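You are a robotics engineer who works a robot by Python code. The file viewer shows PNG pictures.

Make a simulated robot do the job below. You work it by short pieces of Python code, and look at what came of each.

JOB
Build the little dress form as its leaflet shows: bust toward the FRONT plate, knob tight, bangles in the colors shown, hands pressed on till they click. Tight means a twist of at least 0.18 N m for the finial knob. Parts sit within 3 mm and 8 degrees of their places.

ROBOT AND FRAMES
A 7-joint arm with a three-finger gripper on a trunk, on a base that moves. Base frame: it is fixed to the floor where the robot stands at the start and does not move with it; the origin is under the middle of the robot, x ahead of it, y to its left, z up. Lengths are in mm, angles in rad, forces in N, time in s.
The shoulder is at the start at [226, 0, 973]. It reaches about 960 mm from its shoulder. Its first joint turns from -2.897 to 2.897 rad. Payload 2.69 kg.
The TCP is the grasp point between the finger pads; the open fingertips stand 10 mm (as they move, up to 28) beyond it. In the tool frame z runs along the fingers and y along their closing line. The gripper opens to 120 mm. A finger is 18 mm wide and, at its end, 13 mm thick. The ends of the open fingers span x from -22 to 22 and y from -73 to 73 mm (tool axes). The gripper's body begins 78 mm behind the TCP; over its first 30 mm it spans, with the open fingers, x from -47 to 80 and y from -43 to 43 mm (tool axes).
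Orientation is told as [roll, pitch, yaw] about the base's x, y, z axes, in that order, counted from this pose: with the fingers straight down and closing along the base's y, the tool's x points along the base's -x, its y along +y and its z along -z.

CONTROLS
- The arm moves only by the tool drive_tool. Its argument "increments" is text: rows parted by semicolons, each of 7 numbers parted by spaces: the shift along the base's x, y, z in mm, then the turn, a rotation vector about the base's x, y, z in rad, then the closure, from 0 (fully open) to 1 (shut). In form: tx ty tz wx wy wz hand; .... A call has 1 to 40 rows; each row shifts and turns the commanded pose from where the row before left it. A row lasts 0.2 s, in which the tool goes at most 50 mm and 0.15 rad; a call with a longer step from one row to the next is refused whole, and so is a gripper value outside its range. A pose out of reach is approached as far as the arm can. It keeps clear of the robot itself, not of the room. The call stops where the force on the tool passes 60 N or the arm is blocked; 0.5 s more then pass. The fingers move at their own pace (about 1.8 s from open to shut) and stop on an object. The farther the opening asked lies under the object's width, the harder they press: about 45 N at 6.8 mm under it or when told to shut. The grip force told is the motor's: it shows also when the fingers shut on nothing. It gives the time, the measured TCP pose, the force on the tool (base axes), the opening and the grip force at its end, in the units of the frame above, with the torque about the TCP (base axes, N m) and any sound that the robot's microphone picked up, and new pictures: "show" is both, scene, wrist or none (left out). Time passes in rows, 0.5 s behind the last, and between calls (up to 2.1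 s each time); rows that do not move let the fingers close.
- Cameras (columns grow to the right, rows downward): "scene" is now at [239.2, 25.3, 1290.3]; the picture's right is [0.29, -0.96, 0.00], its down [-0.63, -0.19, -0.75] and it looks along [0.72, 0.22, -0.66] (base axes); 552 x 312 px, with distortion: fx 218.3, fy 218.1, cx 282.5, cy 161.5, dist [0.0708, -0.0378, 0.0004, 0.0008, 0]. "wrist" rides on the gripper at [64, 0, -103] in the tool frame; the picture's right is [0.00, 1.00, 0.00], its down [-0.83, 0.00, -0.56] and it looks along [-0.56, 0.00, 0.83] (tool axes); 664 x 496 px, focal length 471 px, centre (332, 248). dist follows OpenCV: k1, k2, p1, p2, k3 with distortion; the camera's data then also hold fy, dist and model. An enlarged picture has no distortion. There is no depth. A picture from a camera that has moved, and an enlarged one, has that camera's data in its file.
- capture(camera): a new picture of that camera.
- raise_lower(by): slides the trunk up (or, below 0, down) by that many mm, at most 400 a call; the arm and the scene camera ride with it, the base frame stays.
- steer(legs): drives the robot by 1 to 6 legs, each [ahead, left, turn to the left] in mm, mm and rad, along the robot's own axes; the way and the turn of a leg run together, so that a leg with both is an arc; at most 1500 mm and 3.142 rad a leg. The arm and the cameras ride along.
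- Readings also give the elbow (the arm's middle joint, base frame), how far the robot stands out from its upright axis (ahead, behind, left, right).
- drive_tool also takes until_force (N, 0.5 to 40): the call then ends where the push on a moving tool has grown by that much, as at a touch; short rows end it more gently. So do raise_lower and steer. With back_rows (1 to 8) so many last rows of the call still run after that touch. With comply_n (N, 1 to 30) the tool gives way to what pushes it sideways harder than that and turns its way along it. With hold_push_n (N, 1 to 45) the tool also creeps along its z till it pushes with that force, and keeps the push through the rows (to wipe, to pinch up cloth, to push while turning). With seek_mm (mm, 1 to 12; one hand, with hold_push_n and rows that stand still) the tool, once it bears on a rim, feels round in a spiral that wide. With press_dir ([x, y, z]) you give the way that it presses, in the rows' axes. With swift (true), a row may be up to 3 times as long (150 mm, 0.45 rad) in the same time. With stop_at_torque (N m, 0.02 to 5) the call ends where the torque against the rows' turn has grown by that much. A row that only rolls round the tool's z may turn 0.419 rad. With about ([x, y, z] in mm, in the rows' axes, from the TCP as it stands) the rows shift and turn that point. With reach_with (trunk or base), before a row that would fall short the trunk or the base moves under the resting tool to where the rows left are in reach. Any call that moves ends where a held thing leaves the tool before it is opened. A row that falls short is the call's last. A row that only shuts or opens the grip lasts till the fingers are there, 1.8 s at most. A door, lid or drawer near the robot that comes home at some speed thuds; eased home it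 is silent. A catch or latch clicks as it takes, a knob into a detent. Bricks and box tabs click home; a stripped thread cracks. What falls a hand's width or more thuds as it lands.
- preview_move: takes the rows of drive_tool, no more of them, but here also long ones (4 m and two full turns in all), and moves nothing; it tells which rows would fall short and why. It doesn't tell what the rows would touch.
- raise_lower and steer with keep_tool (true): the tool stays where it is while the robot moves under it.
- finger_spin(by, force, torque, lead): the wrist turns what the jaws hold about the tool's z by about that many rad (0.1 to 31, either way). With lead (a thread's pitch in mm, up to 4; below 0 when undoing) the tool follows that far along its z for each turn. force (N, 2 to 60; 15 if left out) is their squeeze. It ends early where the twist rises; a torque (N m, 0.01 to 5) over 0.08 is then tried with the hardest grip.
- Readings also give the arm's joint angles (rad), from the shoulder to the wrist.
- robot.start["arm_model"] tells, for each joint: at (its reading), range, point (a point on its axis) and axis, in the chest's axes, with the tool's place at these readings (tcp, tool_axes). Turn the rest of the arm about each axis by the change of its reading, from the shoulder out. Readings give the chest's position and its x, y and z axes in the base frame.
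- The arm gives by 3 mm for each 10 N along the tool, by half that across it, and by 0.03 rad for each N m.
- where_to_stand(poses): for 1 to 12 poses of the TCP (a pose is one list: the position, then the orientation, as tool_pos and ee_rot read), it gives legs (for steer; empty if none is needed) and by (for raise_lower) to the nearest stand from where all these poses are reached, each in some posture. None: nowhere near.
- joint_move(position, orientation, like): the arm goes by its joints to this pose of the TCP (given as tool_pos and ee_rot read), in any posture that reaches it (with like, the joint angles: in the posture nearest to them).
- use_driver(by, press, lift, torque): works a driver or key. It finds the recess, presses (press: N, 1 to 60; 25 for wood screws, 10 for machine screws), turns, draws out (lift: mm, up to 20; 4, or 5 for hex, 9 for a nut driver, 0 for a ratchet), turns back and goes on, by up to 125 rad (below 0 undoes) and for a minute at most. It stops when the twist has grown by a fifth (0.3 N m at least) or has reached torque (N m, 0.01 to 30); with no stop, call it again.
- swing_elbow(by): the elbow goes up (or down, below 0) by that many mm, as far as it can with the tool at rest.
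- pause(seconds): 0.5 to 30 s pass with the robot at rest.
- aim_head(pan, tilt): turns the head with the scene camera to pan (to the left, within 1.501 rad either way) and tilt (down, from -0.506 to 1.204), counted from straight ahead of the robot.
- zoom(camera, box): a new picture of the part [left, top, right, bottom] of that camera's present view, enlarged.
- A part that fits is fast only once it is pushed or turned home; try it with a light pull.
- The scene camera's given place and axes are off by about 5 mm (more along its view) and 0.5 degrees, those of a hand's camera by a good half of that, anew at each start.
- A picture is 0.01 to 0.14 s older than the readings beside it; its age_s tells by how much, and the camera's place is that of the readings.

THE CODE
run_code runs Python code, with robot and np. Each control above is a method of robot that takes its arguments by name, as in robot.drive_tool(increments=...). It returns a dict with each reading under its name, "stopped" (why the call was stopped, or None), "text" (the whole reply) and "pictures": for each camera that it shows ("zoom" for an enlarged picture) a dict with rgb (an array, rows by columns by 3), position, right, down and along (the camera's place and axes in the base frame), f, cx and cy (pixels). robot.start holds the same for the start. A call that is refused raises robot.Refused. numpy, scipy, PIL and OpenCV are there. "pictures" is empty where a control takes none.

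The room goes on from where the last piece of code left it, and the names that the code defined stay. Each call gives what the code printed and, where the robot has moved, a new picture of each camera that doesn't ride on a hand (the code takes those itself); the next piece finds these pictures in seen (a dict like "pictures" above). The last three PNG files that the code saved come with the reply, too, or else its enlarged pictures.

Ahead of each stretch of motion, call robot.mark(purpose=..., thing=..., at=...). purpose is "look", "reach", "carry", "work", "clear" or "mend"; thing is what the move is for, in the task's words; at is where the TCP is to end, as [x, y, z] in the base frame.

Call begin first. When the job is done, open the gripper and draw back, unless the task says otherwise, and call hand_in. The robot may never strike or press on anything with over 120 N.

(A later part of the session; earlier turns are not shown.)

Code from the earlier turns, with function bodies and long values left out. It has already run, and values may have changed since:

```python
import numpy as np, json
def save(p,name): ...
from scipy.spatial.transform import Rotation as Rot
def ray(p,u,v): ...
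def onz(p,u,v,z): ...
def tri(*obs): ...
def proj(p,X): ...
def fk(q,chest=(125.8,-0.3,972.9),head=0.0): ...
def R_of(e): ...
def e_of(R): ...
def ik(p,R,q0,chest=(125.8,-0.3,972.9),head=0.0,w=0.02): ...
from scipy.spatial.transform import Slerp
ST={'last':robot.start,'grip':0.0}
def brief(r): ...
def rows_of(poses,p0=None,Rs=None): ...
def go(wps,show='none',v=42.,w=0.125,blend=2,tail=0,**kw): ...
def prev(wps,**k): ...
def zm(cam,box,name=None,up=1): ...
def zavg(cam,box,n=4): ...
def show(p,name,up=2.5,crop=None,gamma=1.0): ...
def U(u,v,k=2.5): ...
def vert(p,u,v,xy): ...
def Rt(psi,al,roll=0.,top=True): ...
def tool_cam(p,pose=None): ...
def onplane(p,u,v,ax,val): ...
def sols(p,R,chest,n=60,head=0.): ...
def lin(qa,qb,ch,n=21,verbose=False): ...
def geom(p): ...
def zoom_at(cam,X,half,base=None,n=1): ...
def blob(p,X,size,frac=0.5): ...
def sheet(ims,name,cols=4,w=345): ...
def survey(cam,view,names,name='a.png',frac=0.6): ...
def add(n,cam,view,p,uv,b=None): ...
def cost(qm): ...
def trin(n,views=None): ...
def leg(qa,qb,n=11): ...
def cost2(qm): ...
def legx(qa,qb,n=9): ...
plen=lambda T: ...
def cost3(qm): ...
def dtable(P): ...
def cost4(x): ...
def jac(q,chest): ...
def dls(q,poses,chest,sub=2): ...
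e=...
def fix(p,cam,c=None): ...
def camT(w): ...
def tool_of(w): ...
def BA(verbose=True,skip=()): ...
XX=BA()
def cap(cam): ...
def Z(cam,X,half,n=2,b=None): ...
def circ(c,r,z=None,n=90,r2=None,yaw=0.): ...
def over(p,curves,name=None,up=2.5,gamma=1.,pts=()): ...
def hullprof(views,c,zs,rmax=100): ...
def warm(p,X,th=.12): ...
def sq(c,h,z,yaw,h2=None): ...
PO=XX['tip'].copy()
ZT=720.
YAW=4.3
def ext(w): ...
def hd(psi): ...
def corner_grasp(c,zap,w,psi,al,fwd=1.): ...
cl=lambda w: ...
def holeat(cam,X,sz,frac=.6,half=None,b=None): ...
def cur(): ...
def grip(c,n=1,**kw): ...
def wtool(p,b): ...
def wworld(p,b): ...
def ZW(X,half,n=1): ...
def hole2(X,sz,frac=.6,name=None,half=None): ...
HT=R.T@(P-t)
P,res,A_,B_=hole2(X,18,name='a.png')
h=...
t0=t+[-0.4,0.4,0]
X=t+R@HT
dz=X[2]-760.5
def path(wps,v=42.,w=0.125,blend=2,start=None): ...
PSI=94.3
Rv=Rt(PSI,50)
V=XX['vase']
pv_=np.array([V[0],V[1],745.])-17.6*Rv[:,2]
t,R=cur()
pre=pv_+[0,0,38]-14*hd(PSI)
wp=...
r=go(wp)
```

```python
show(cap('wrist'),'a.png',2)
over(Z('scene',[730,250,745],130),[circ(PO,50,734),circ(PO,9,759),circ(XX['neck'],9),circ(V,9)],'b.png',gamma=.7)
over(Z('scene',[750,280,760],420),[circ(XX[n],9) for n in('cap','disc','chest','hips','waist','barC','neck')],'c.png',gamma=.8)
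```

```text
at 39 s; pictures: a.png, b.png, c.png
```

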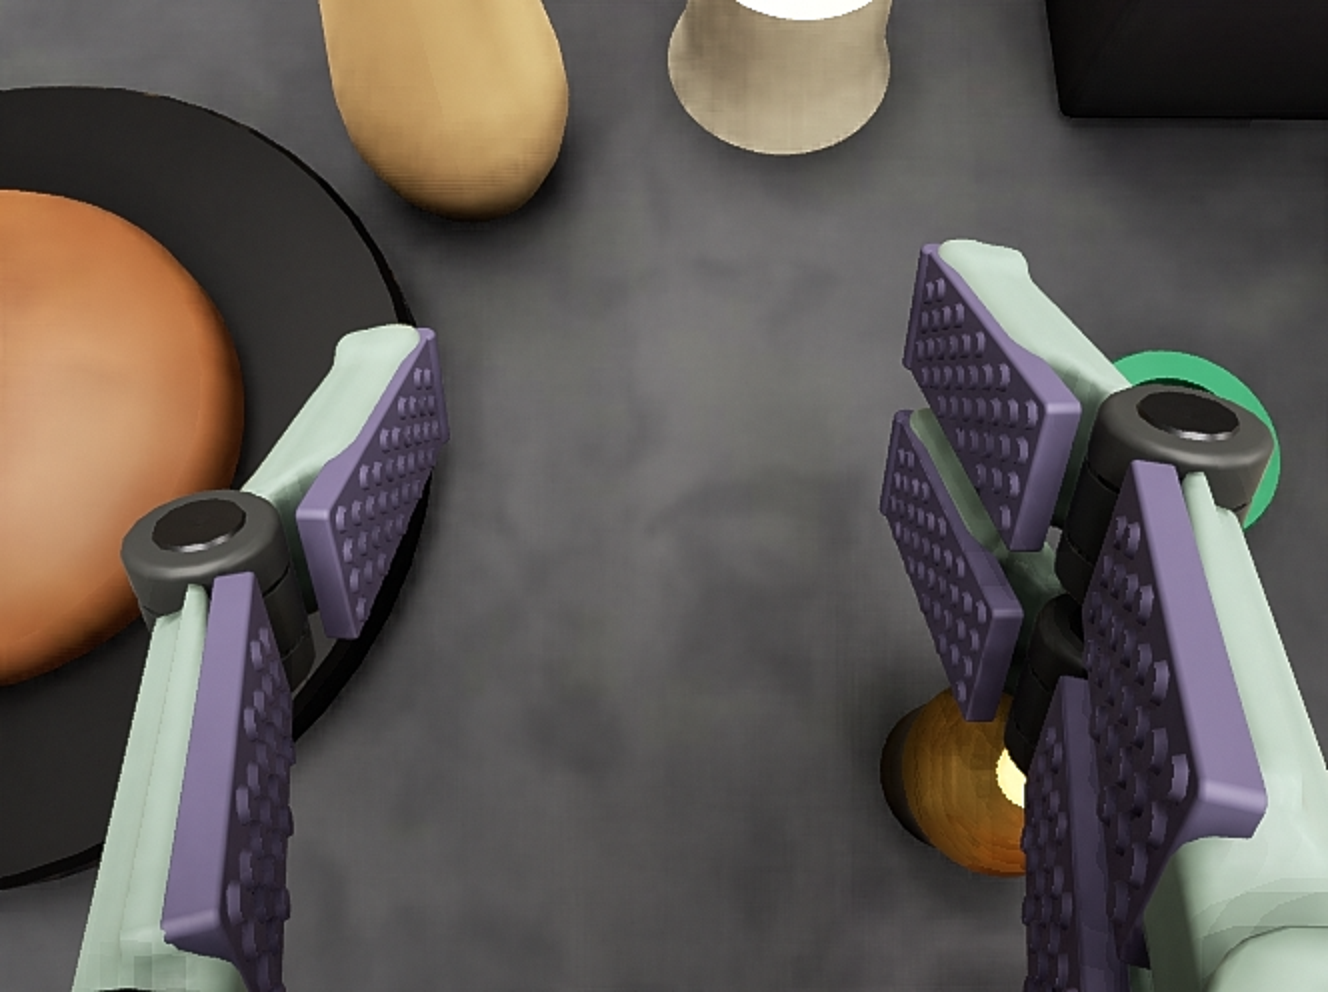

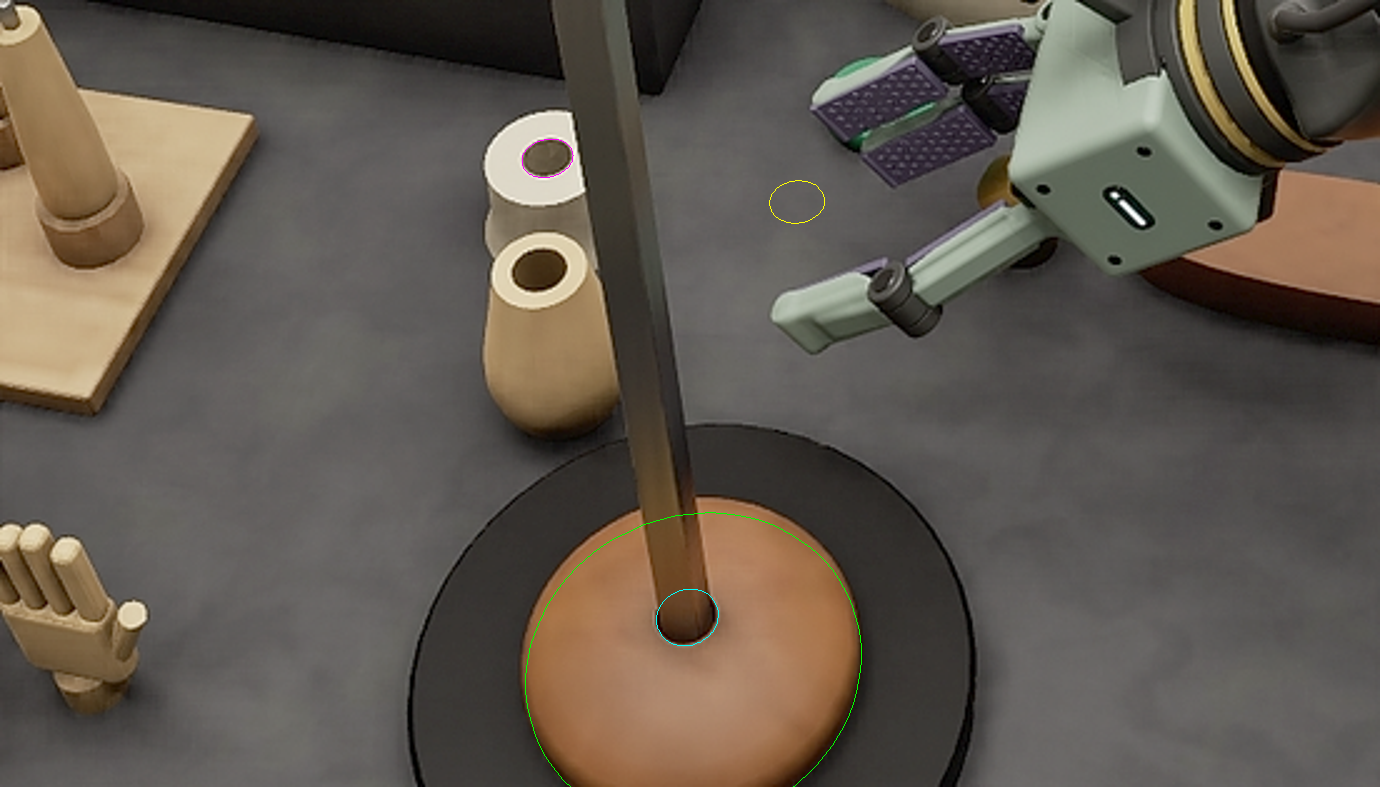

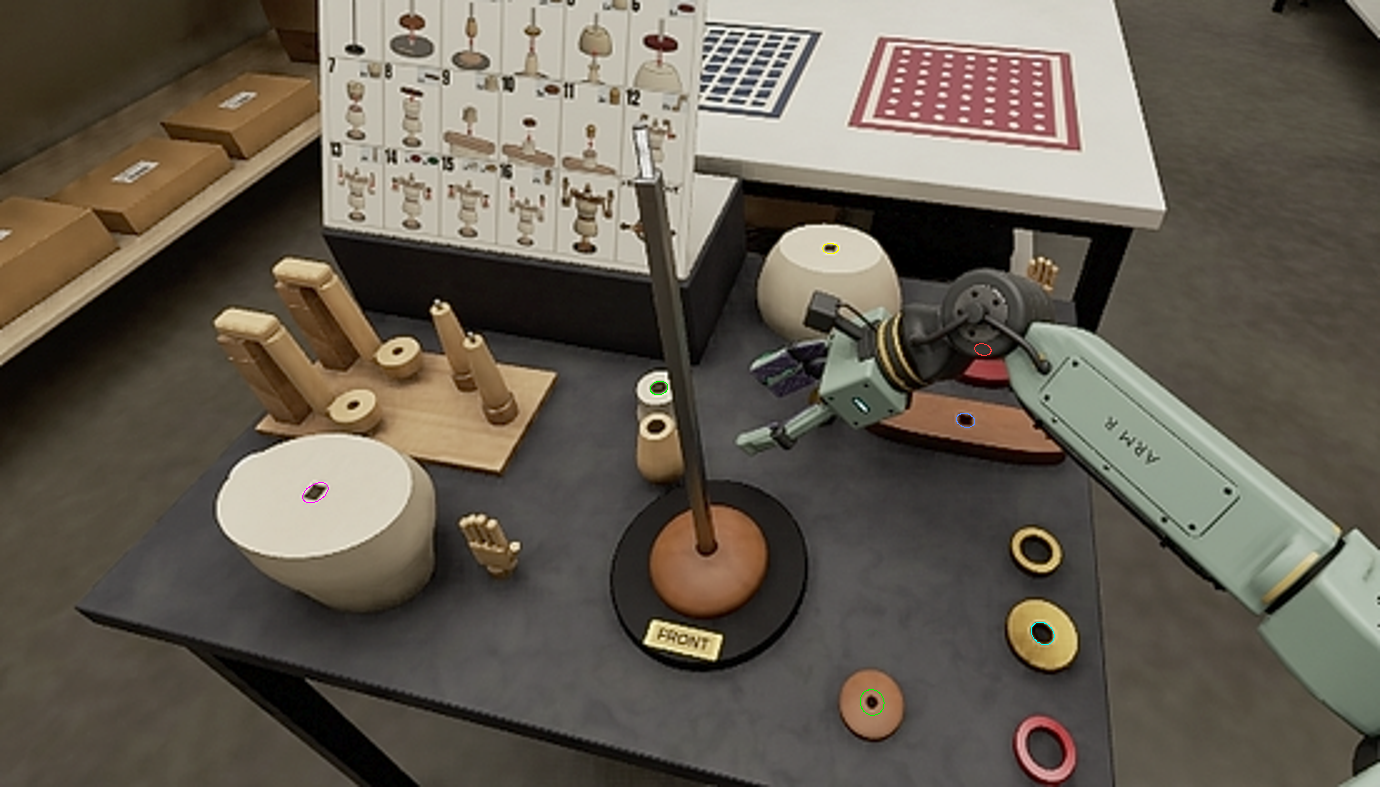

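```python
def sfind(X,sz,frac=.6):
    p,c,h=holeat('scene',X,sz,frac);return onz(p,*c,X[2]),p,h
V,_,_=sfind(np.array([737,299,788.6]),18);V,_,_=sfind(V,18);print(V)
Rv=Rt(110,50);pv_=np.array([V[0],V[1],745.])-17.6*Rv[:,2]
pre=pv_+[0,0,26]-22*hd(110)
robot.mark(purpose='reach',thing='spindle (step 3)',at=pv_.tolist())
r=go([(pv_+[0,0,36]-55*hd(110),Rv,cl(62),25),(pre,Rv,None,18)])
P,res,_,_=hole2(V,18,name='a.png');print(P,res,V)
show(cap('wrist'),'c.png',1.5)
```

```text
[733.48 299.1  788.6 ]
t 40.5 pos [744.6, 265.9, 781.0] rot [0.004, 0.871, -1.216] F [-0.7, -0.3, -0.6] T [0.03, 0.02, 0.01] open 61.9 gf 0.0 
 q [0.806, 1.223, -1.581, 1.881, -1.204, 1.121, -1.0] elbow [602.1, -199.6, 912.0] chest [241.6, 19.9, 1033.3] stopped None
  >> joints allow a turn about the tool's z of: [5.236, -2.094]
[732.71 298.79 789.86] [0.3, 0.3] [733.48 299.1  788.6 ]
at 40 s; pictures: scene, a.png, c.png
```

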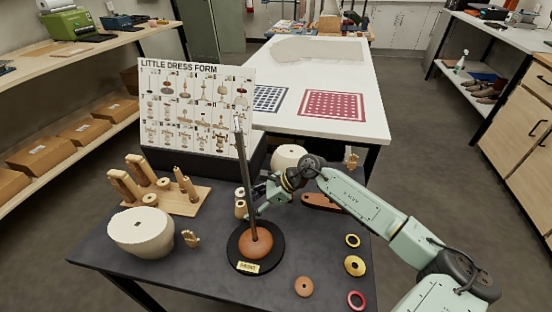

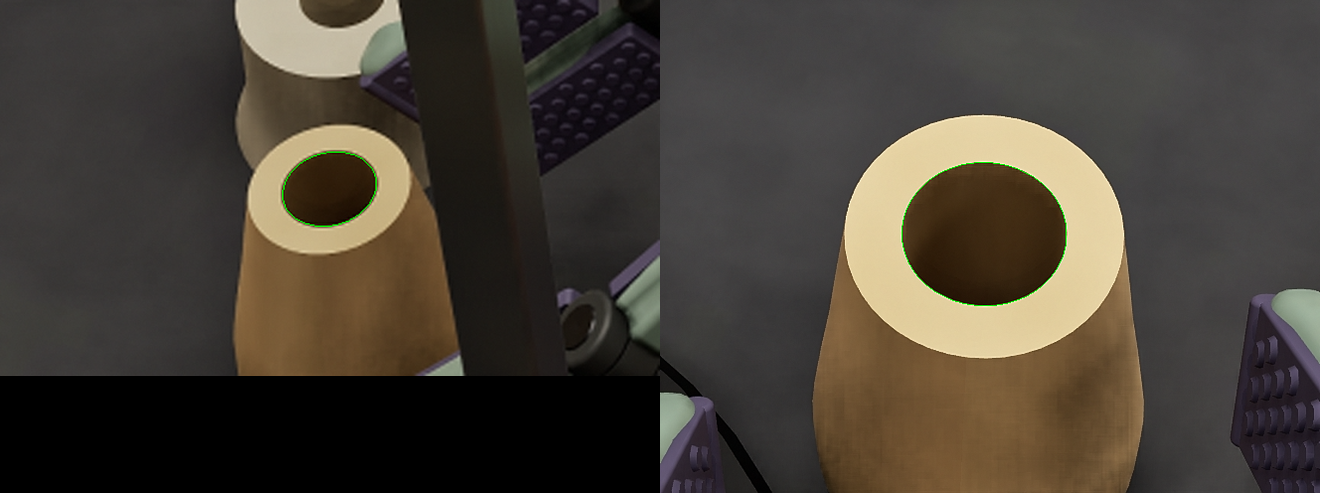

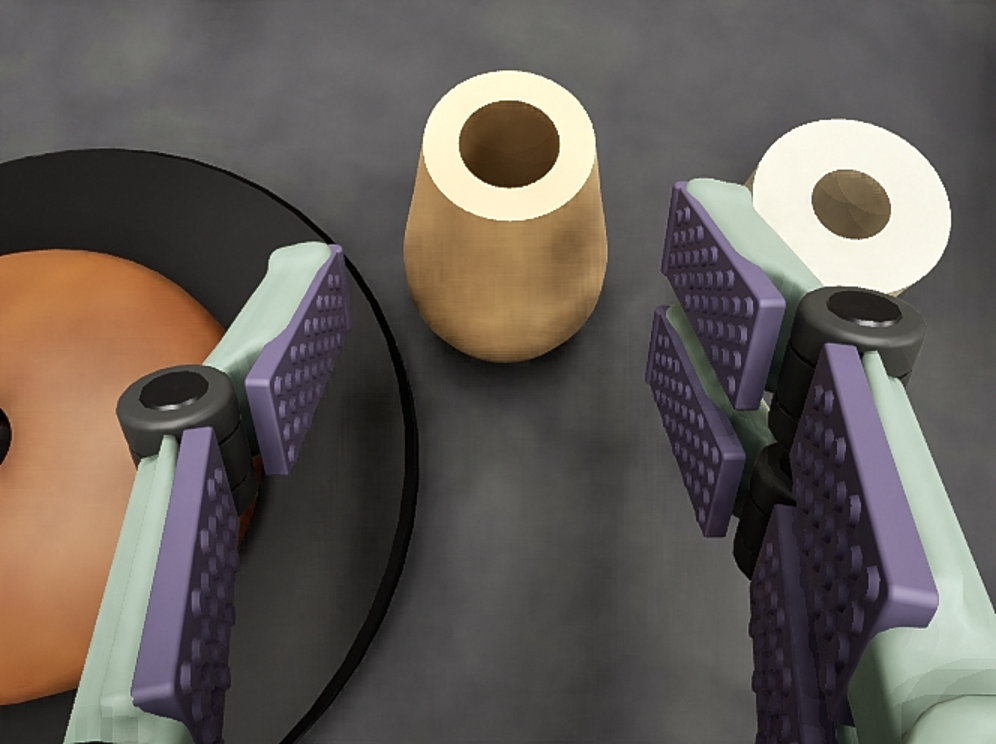

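```python
tg=pv_+[0,0,0.6]+0.3*Rv[:,1]
r=go([(tg+[0,0,8]-3*hd(110),Rv,None,14),(tg,Rv,None,6)],blend=1,until_force=5)
if not r['stopped']: r=grip(cl(41),2)
P,res,_,_=hole2(V,18);t,R=cur();HT=R.T@(P-t);print(P,res,V,HT)
VP=[(721,17),(728,21.25),(736,23.5),(742,24),(748,23.7),(760,21.2),(776,17.7),(788.6,15)]
sheet([over(Z('scene',V-[0,0,35],50),[circ(P,r_,z_+P[2]-788.6) for z_,r_ in VP],up=1.5),over(ZW(V-[0,0,25],40),[circ(P,r_,z_+P[2]-788.6) for z_,r_ in VP],up=1.5)],'a.png',2,690)
```

```text
t 42.2 pos [737.6, 287.6, 758.8] rot [0.002, 0.872, -1.217] F [0.5, -1.7, 2.5] T [-0.05, 0.06, 0.09] open 61.9 gf 0.1 
 q [0.768, 1.196, -1.621, 1.869, -1.25, 1.072, -0.99] elbow [607.0, -187.1, 899.9] chest [241.5, 19.8, 1033.4] stopped None
  >> joints allow a turn about the tool's z of: [5.236, -2.094]
t 43.6 pos [737.0, 288.7, 758.6] rot [-0.001, 0.873, -1.223] F [0.9, -0.3, 0.5] T [0.02, 0.02, 0.03] open 47.2 gf 26.6 
 q [0.766, 1.196, -1.623, 1.871, -1.253, 1.068, -0.983] elbow [605.6, -187.6, 897.1] chest [241.6, 20.0, 1033.3] stopped None
  >> mean force: [0.0, -0.47, 1.09]
  >> joints allow a turn about the tool's z of: [5.236, -2.094]
[732.62 299.57 790.3 ] [0.9, 0.9] [733.48 299.1  788.6 ] [ 32.06  -1.22 -11.51]
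at 44 s; pictures: scene, a.png
```

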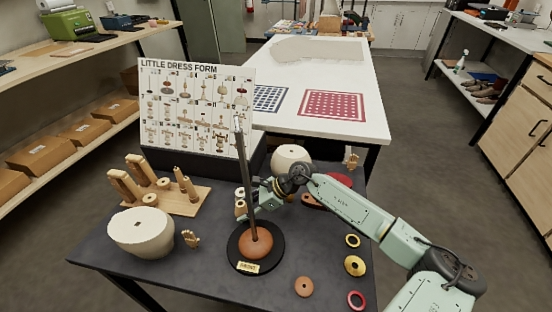

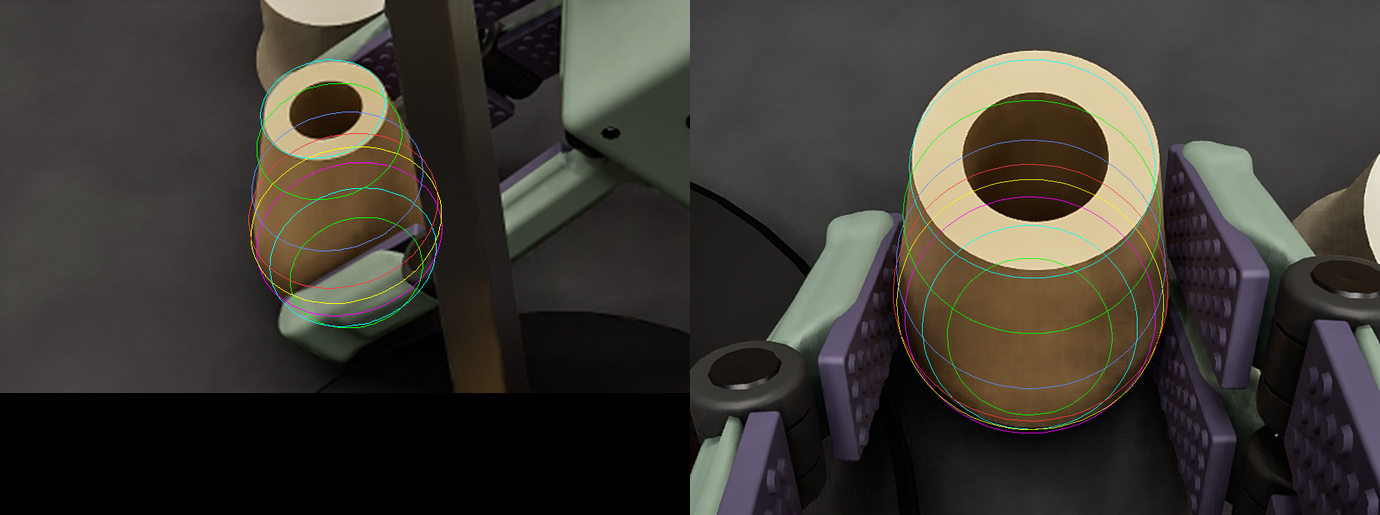

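```python
t,R=cur();goal=np.array([PO[0],PO[1],1157+7+68.6]);tg=goal-R@HT
wp=[(t+[0,0,25],None,None,14),([t[0]+3,t[1]-10,tg[2]-40],None,None),([t[0]-15,t[1]-25,tg[2]+12],None,None,35),(tg+[18,10,10],None,None,28),(tg,None,None,14)]
prev(wp)
robot.mark(purpose='carry',thing='spindle (step 3)',at=(tg-[0,0,404]).tolist())
r=go(wp)
t,R=cur();X=t+R@HT;P,res,A_,B_=hole2(X,18);print(X,P,res,R.T@(P-t))
over(Z('scene',X-[0,0,45],60),[circ(P,r_,z_+P[2]-788.6) for z_,r_ in VP]+[circ(PO,4),sq(PO,5.75,1126.5,YAW)],'a.png')
over(ZW(X-[0,0,25],35),[circ(P,r_,z_+P[2]-788.6) for z_,r_ in VP],'b.png',2)
```

```text
19 every row is in reach
t 47.7 pos [655.7, 204.5, 1198.5] rot [-0.001, 0.873, -1.223] F [0.7, -1.1, -0.9] T [0.0, -0.01, -0.01] open 47.2 gf 25.7 
 q [0.813, 1.747, -0.812, 1.841, -0.62, 1.482, -0.515] elbow [599.4, -216.2, 1118.5] chest [241.9, 20.7, 1032.5] stopped None
  >> joints allow a turn about the tool's z of: [4.014, -2.793]
[ 650.85  214.93 1230.3 ] [ 651.    215.58 1230.71] [0.1, 0.1] [ 32.73  -0.85 -11.35]
at 48 s; pictures: scene, a.png, b.png
```

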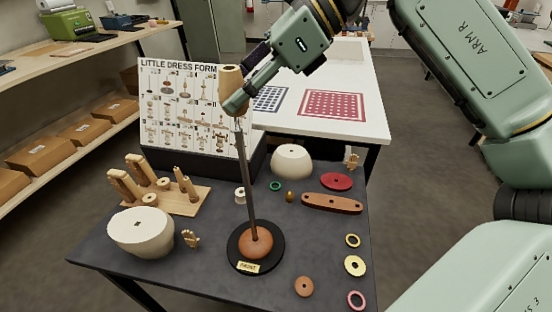

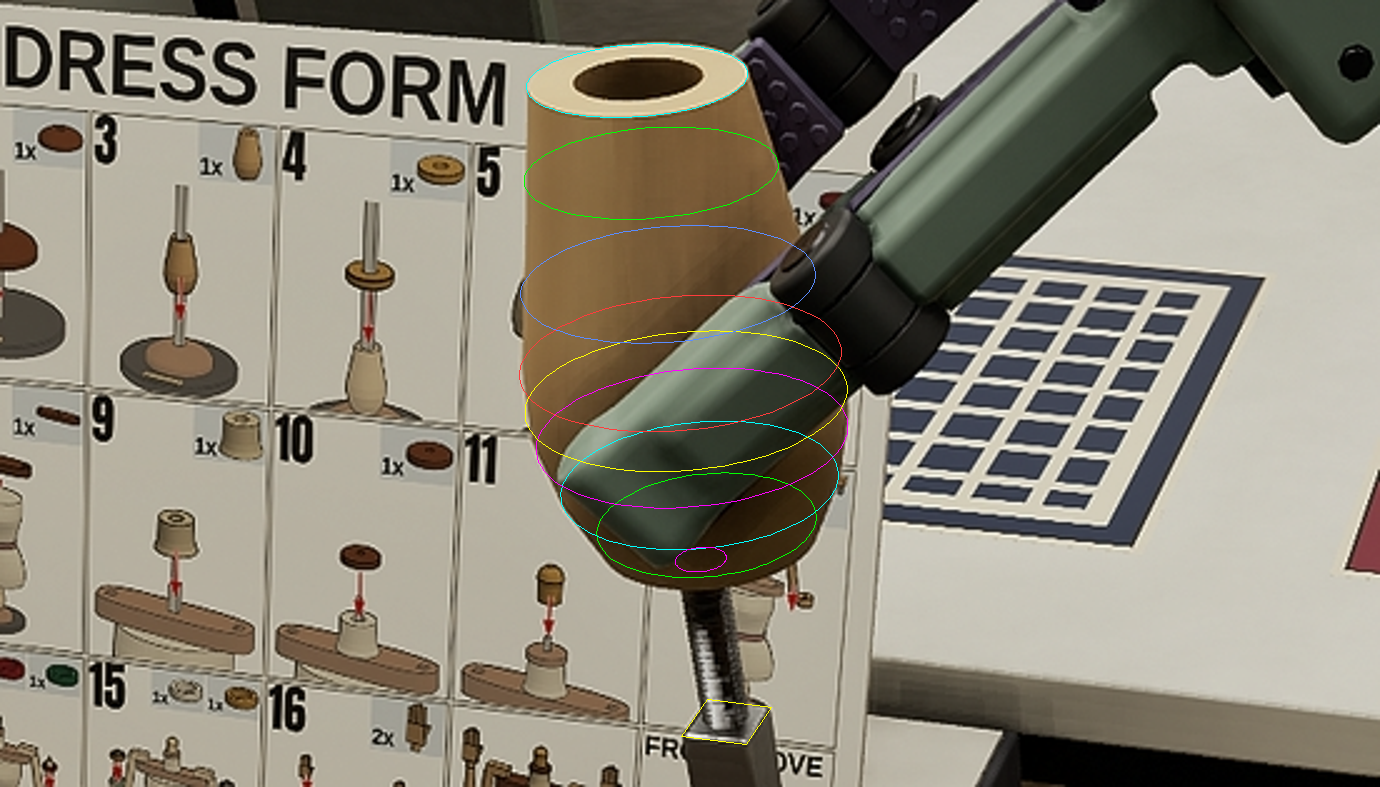

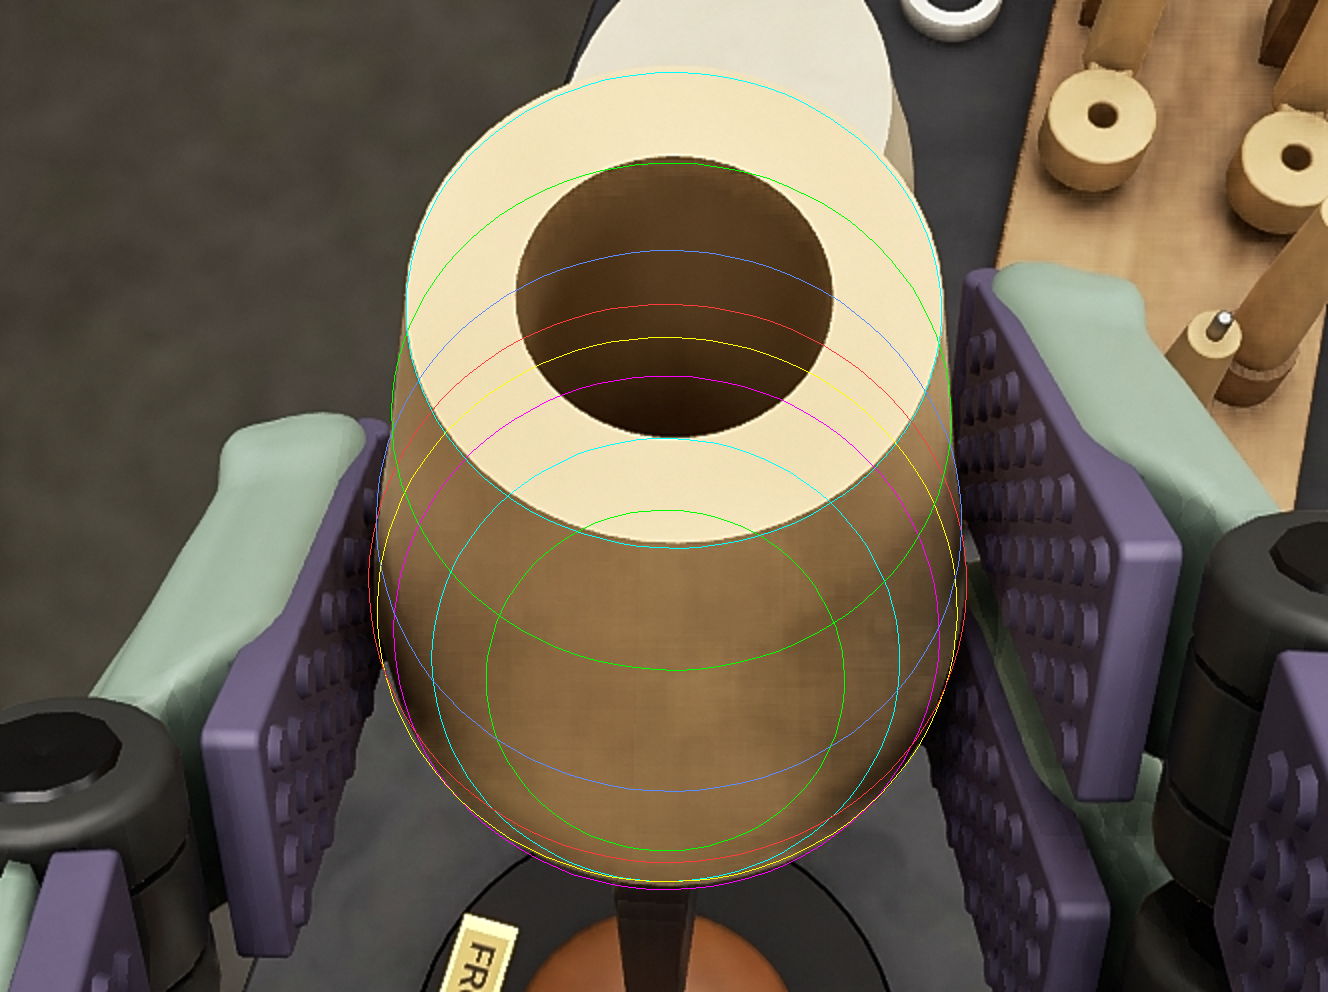

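```python
t,R=cur();HT=R.T@(P-t);t0=t+[PO[0]-P[0],PO[1]-P[1],0]
r=go([(t0+[0,0,-1.5],None,None,3),(t0+[0,0,-85],None,None,5)],blend=1,until_force=4)
if not r['stopped']:
    t,R=cur();X=t+R@HT;print(X)
    a=Z('scene',X,27);b=ZW(X,22,2)
    sheet([over(a,[circ(PO,3.3),circ(PO,9,X[2])],up=1.5),over(b,[circ(PO,3.3),circ(PO,9,X[2])],up=1.5)],'b.png',2,690)
```

```text
t 51.9 pos [654.9, 206.5, 1113.9] rot [-0.001, 0.873, -1.223] F [-0.5, -1.3, -1.2] T [-0.02, -0.03, 0.01] open 47.2 gf 26.2 
 q [0.867, 1.597, -0.918, 2.026, -0.73, 1.4, -0.548] elbow [594.1, -237.4, 1065.2] chest [242.0, 20.7, 1032.5] stopped None
  >> joints allow a turn about the tool's z of: [4.014, -2.793]
[ 649.8   217.97 1146.41]
at 52 s; pictures: scene, b.png
```

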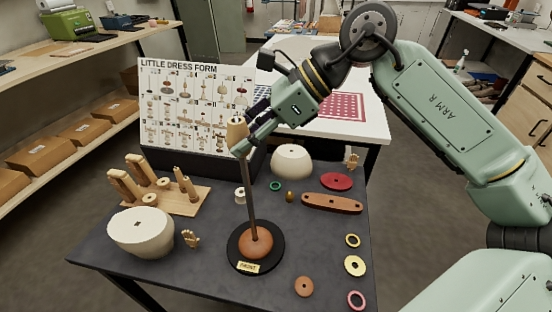

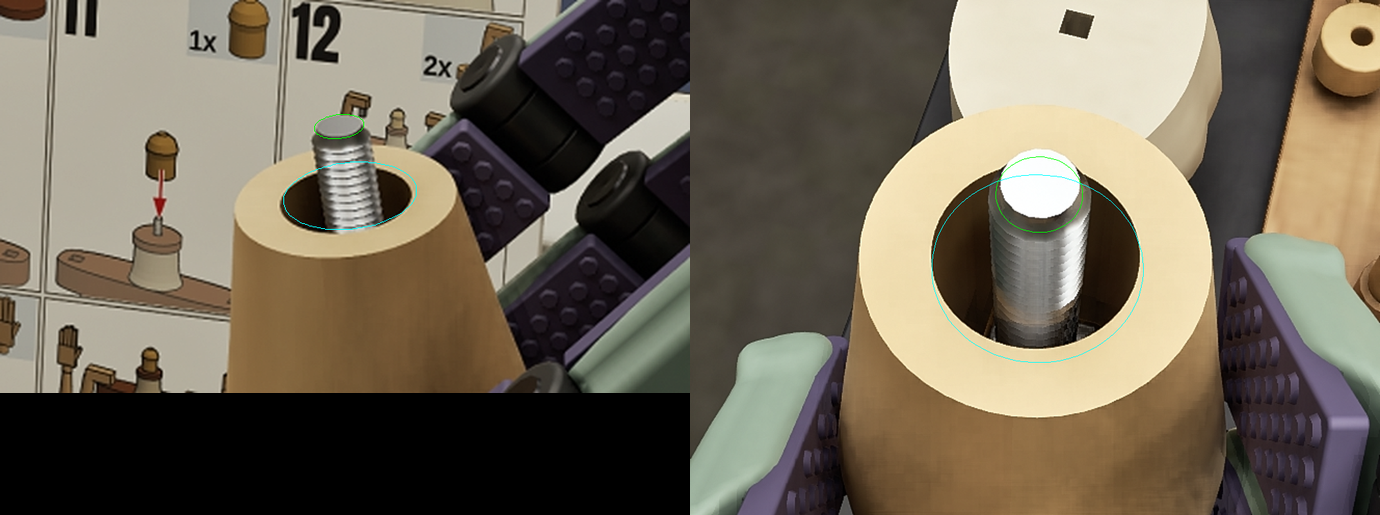

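```python
t,R=cur();X=t+R@HT;dz=X[2]-830.5
r=go([(t+[0.2,-0.6,-30],None,None,20),(t+[0.2,-0.9,-dz+7],None,None,26)],blend=2)
t,R=cur()
r=go([(t+[0,0,-12],None,None,2.5)],blend=.5,until_force=4)
t,R=cur();print(t+R@HT)
over(Z('scene',[PO[0],PO[1],785],75),[circ(PO,17,759.5),circ(PO,15,829.5)],'a.png',gamma=.7)
Dc,_,_=sfind(XX['disc'],18);print(Dc,XX['disc'])
```

```text
t 55.4 pos [654.5, 206.6, 804.1] rot [-0.001, 0.873, -1.223] F [-0.7, 1.3, -0.8] T [-0.01, 0.02, -0.02] open 47.2 gf 26.2 
 q [1.107, 1.143, -1.593, 2.222, -1.274, 1.222, -0.883] elbow [519.9, -255.8, 886.9] chest [242.0, 20.7, 1032.9] stopped None
  >> joints allow a turn about the tool's z of: [5.061, -2.094]
t 57.1 pos [655.2, 205.5, 796.9] rot [-0.001, 0.873, -1.223] F [0.2, -0.5, 0.7] T [0.02, 0.02, -0.02] open 47.2 gf 26.3 
 q [1.112, 1.134, -1.609, 2.217, -1.286, 1.218, -0.895] elbow [516.2, -257.3, 879.8] chest [241.9, 20.7, 1032.9] stopped stopped in row 6: the force on the tool changed by as much as was asked; the commanded pose now lies on the row's line, as far along as the tool got
  >> joints allow a turn about the tool's z of: [5.061, -2.094]
  >> stopped in row 6: the force on the tool changed by as much as was asked; the commanded pose now lies on the row's line, as far along as the tool got
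[650.54 217.01 829.47]
[672.72 -61.43 730.03] [672.65 -61.52 730.03]
at 57 s; pictures: scene, a.png
```

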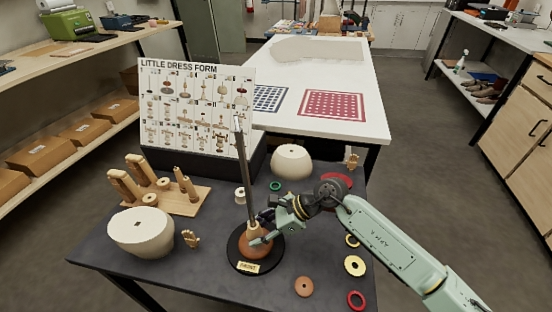

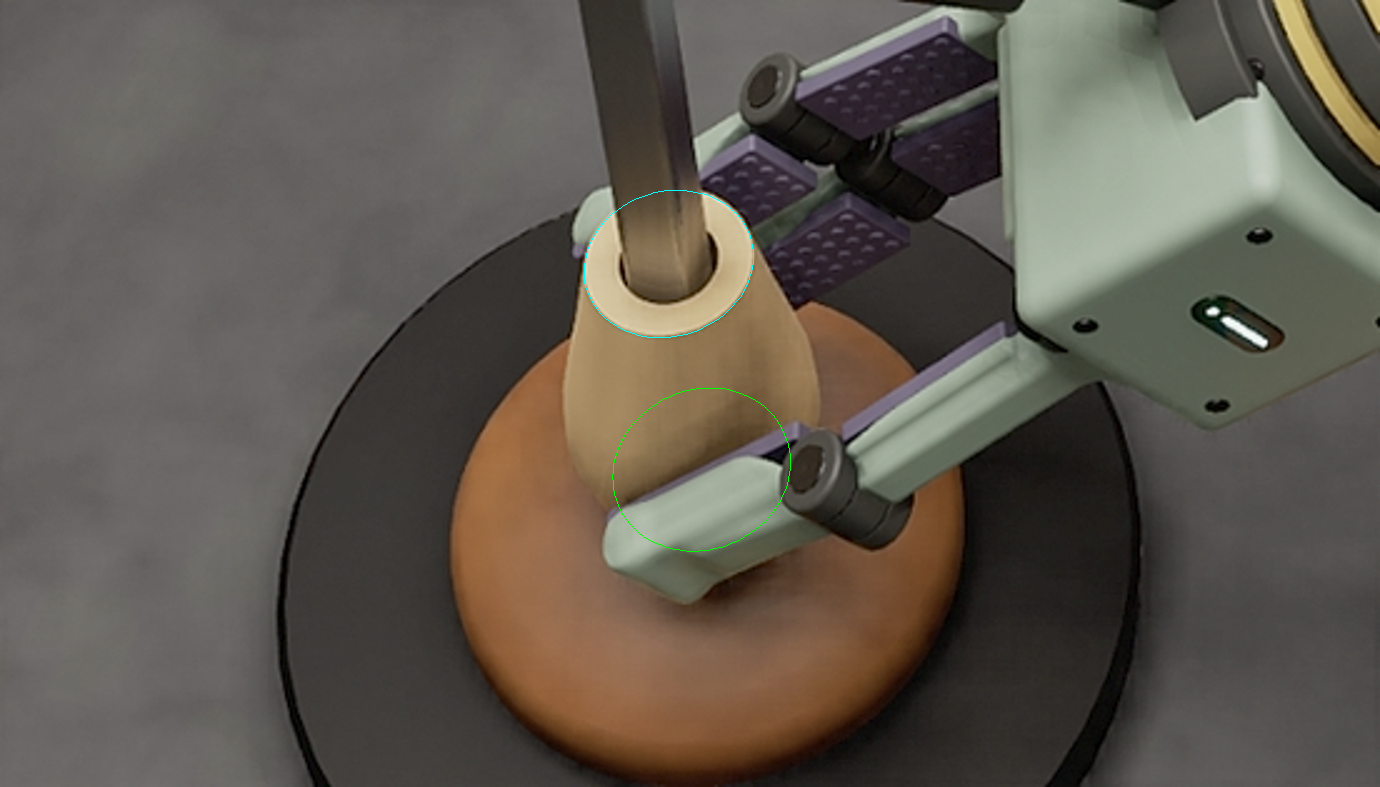

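```python
def corner_grasp(c,zap,w,psi,al,fwd=1.):
    R=Rt(psi,al,-np.degrees(np.arctan(13/(w+11))))
    M=np.array([-15.5,0,ext(w-1.5)]);B=np.array([-22,w/2,ext(w-1.5)])
    p=np.array([c[0],c[1],0.])+fwd*hd(psi)-R@M;p[2]=zap-(R@B)[2]
    return p,R
pg,Rg=corner_grasp(Dc,ZT+1.2,56,PSI,50);print(pg)
t,R=cur()
robot.mark(purpose='clear',thing='spindle (step 3)',at=(t-50*hd(110)+[0,0,25]).tolist())
r=grip(cl(67))
robot.mark(purpose='reach',thing='brass disc (step 4)',at=pg.tolist())
pre=pg+[0,0,22]
wp=[(t-55*hd(110)+[0,0,25],None,None,22),(pg+[0,45,52],Rg,None,40),(pre,Rg,None,20)]
prev(wp);r=go(wp)
P,res,A_,B_=hole2(Dc,18,name='a.png');print(P,res,Dc,onz(B_[0],*B_[1],730),onz(A_[0],*A_[1],730))
show(cap('wrist'),'c.png',1.5)
t,R=cur();e=ext(r['opening'])-1.8;h=r['opening']/2+1.2
over(Z('scene',t+[0,0,-20],60),[circ(Dc,9)],'b.png',pts=[t+R@np.array(v) for v in([8.6,-h-.7,e],[21.6,h-.7,e],[-4.4,h-.7,e])])
```

```text
[670.52 -71.51 751.  ]
t 57.8 pos [655.2, 205.6, 796.9] rot [-0.001, 0.873, -1.223] F [0.0, 0.1, -0.7] T [0.05, -0.02, 0.01] open 66.8 gf 0.0 
 q [1.112, 1.134, -1.609, 2.217, -1.286, 1.218, -0.895] elbow [516.2, -257.3, 879.8] chest [241.9, 20.7, 1032.9] stopped None
  >> mean force: [0.09, -0.1, 0.0]
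  >> joints allow a turn about the tool's z of: [5.061, -2.094]
12 every row is in reach
t 60.5 pos [669.3, -71.4, 773.7] rot [0.224, 0.853, -1.2] F [0.1, -0.2, 0.2] T [0.02, -0.01, -0.05] open 66.8 gf 0.1 
 q [1.714, 1.119, -1.576, 1.997, -1.131, 1.559, -1.518] elbow [331.6, -304.7, 874.8] chest [241.9, 20.7, 1032.9] stopped None
  >> joints allow a turn about the tool's z of: [4.538, -1.571]
Traceback (most recent call last):
  File "code45", line 14, in <module>
    P,res,A_,B_=hole2(Dc,18,name='a.png');print(P,res,Dc,onz(B_[0],*B_[1],730),onz(A_[0],*A_[1],730))
                ~~~~~^^^^^^^^^^^^^^^^^^^^
  File "code34", line 21, in hole2
    P,res=tri((a,*ca),(b,*cb));return P,res,(a,ca,ha),(b,cb,hb)
              ^^^^^^^
TypeError: Value after * must be an iterable, not NoneType
at 61 s; pictures: scene, a.png
```

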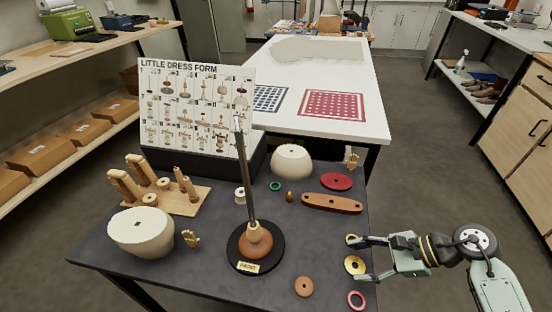

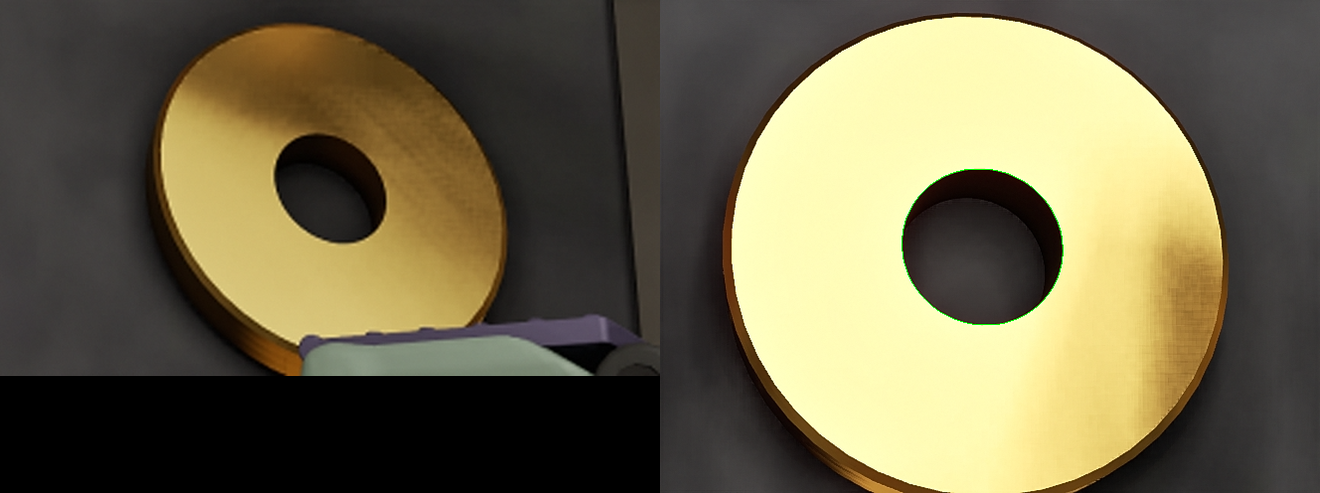

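```python
P,res,A_,B_=hole2(Dc,18,frac=.35);print(P,res,Dc,onz(B_[0],*B_[1],730),onz(A_[0],*A_[1],730))
def lips(op=None):
    t,R=cur();op=op or ST['last']['opening'];e=ext(op)-2;h=op/2+1.4
    return [t+R@np.array(v) for v in([8.6,-h-.7,e],[21.6,h-.7,e],[-4.4,h-.7,e])]
t,R=cur();print(t,pre)
over(Z('scene',t+[0,0,-20],55),[circ(Dc,9)],'b.png',pts=lips())
over(ZW(t+R@[0,0,20],50),[circ(Dc,9)],'c.png',2,pts=lips())
```

```text
[672.11 -61.57 730.81] [0.4, 0.4] [672.72 -61.43 730.03] [671.87 -61.62 730.  ] [672.88 -61.47 730.  ]
[669.96 -71.31 773.9 ] [670.52 -71.51 773.  ]
at 61 s; pictures: b.png, c.png
```

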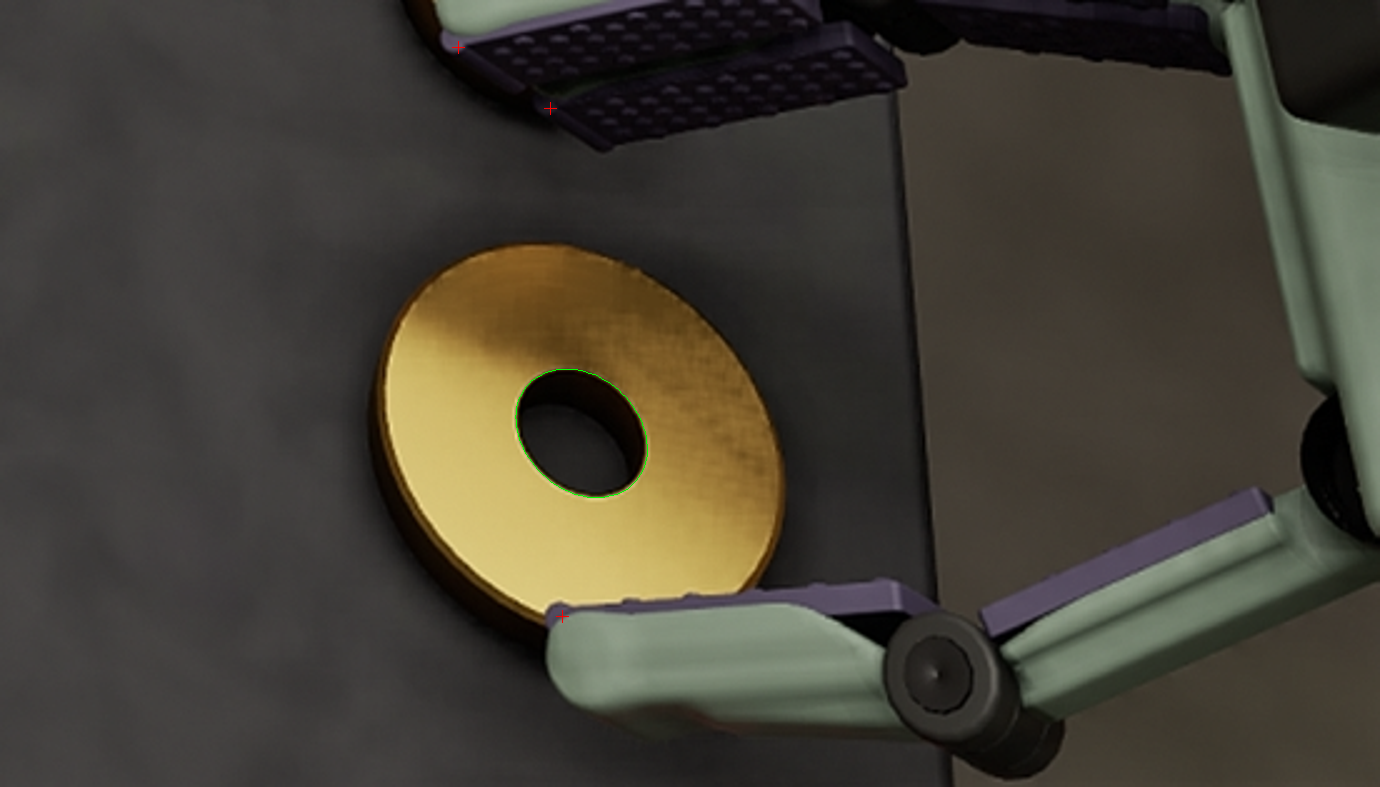

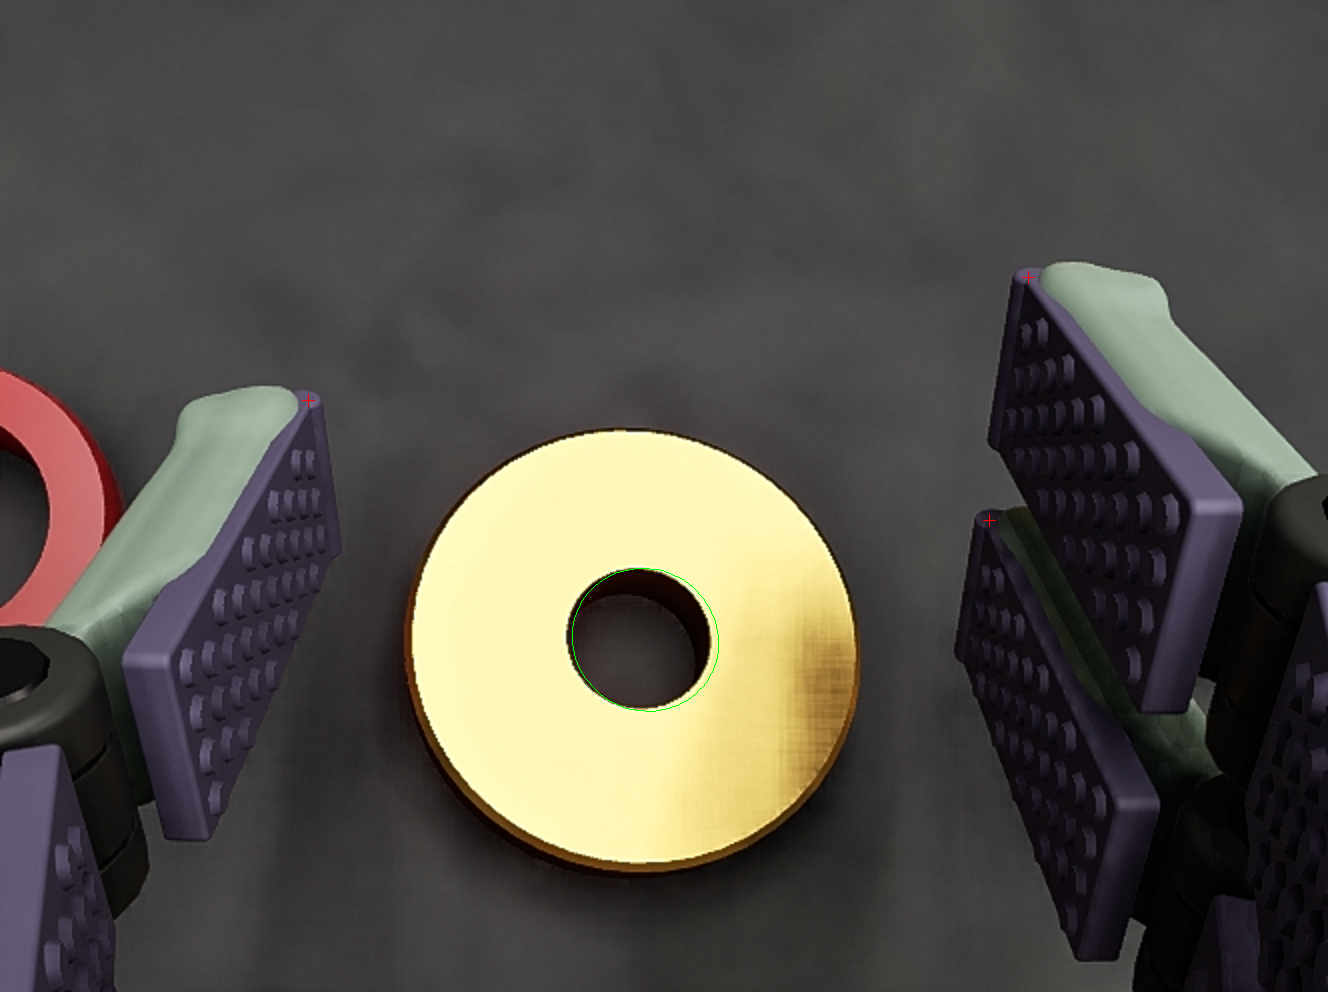

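```python
r=go([(pg+[0,0,7],Rg,None,10),(pg,Rg,None,4)],blend=1,until_force=5)
if not r['stopped']: r=grip(cl(48),2)
P,res,A_,B_=hole2(Dc,18,frac=.35);t,R=cur();HT=R.T@(P-t);print(P,res,HT)
sheet([over(Z('scene',P,45),[circ(P,27),circ(P,28,P[2]-9)],up=1.5),over(ZW(P,40),[circ(P,27),circ(P,9,P[2]-10)],up=1.5)],'a.png',2,690)
```

```text
t 62.1 pos [670.0, -71.0, 749.2] rot [0.222, 0.851, -1.204] F [-0.8, 0.2, 1.4] T [0.03, 0.02, 0.02] open 66.8 gf 0.0 
 q [1.723, 1.094, -1.62, 1.972, -1.171, 1.548, -1.559] elbow [326.2, -304.6, 865.6] chest [241.9, 20.7, 1032.9] stopped None
  >> joints allow a turn about the tool's z of: [5.585, -1.571]
t 63.2 pos [670.1, -71.2, 749.6] rot [0.223, 0.853, -1.201] F [0.4, -0.2, 0.9] T [0.01, -0.05, -0.01] open 56.0 gf 43.5 
 q [1.723, 1.094, -1.62, 1.972, -1.171, 1.548, -1.559] elbow [326.2, -304.6, 865.6] chest [241.9, 20.7, 1032.9] stopped None
  >> mean force: [0.31, 0.02, 0.62]
  >> joints allow a turn about the tool's z of: [5.585, -1.571]
[670.94 -61.51 730.96] [0.0, 0.0] [-8.13 -0.32 19.65]
at 63 s; pictures: scene, a.png
```

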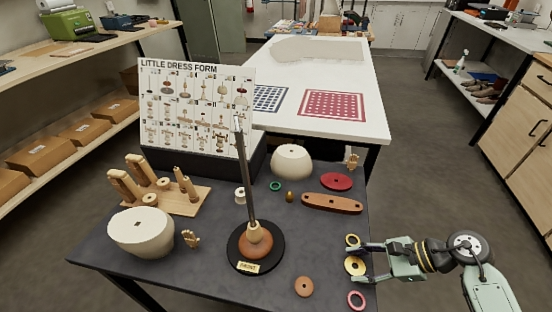

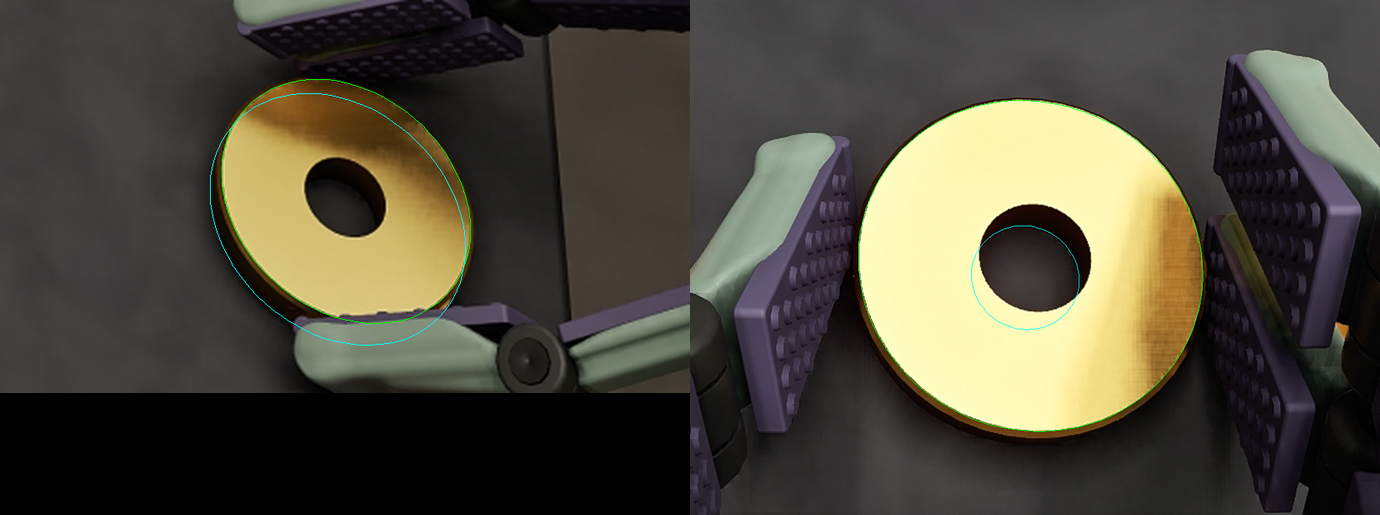

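```python
t,R=cur();goal=np.array([PO[0],PO[1],1157+6+10]);tg=goal-R@HT
wp=[(t+[0,0,22],None,None,14),(t+[0,40,150],None,None),(tg+[6,-85,-5],None,None),(tg+[2,-30,9],None,None,30),(tg,None,None,16)]
prev(wp)
robot.mark(purpose='carry',thing='brass disc (step 4)',at=(tg-[0,0,333]).tolist())
r=go(wp)
t,R=cur();X=t+R@HT;print(X)
a=Z('scene',X-[0,0,10],45);b=ZW(X,32)
over(a,[circ(X,27),circ(X,28,X[2]-9),circ(X,9),circ(PO,4),sq(PO,5.75,1126.5,YAW)],'a.png')
over(b,[circ(X,27),circ(X,9),circ(X,9,X[2]-10),circ(PO,3.1)],'b.png',2)
```

```text
19 every row is in reach
t 67.4 pos [648.7, 207.1, 1192.6] rot [0.222, 0.853, -1.201] F [0.0, 0.5, -0.9] T [-0.06, 0.02, -0.01] open 56.0 gf 43.5 
 q [1.087, 1.925, -0.871, 2.007, -0.529, 1.19, -0.641] elbow [519.0, -260.2, 1179.2] chest [242.0, 20.7, 1033.0] stopped None
  >> joints allow a turn about the tool's z of: [0.698, -2.967]
[ 649.55  217.18 1173.63]
at 67 s; pictures: scene, a.png, b.png
```

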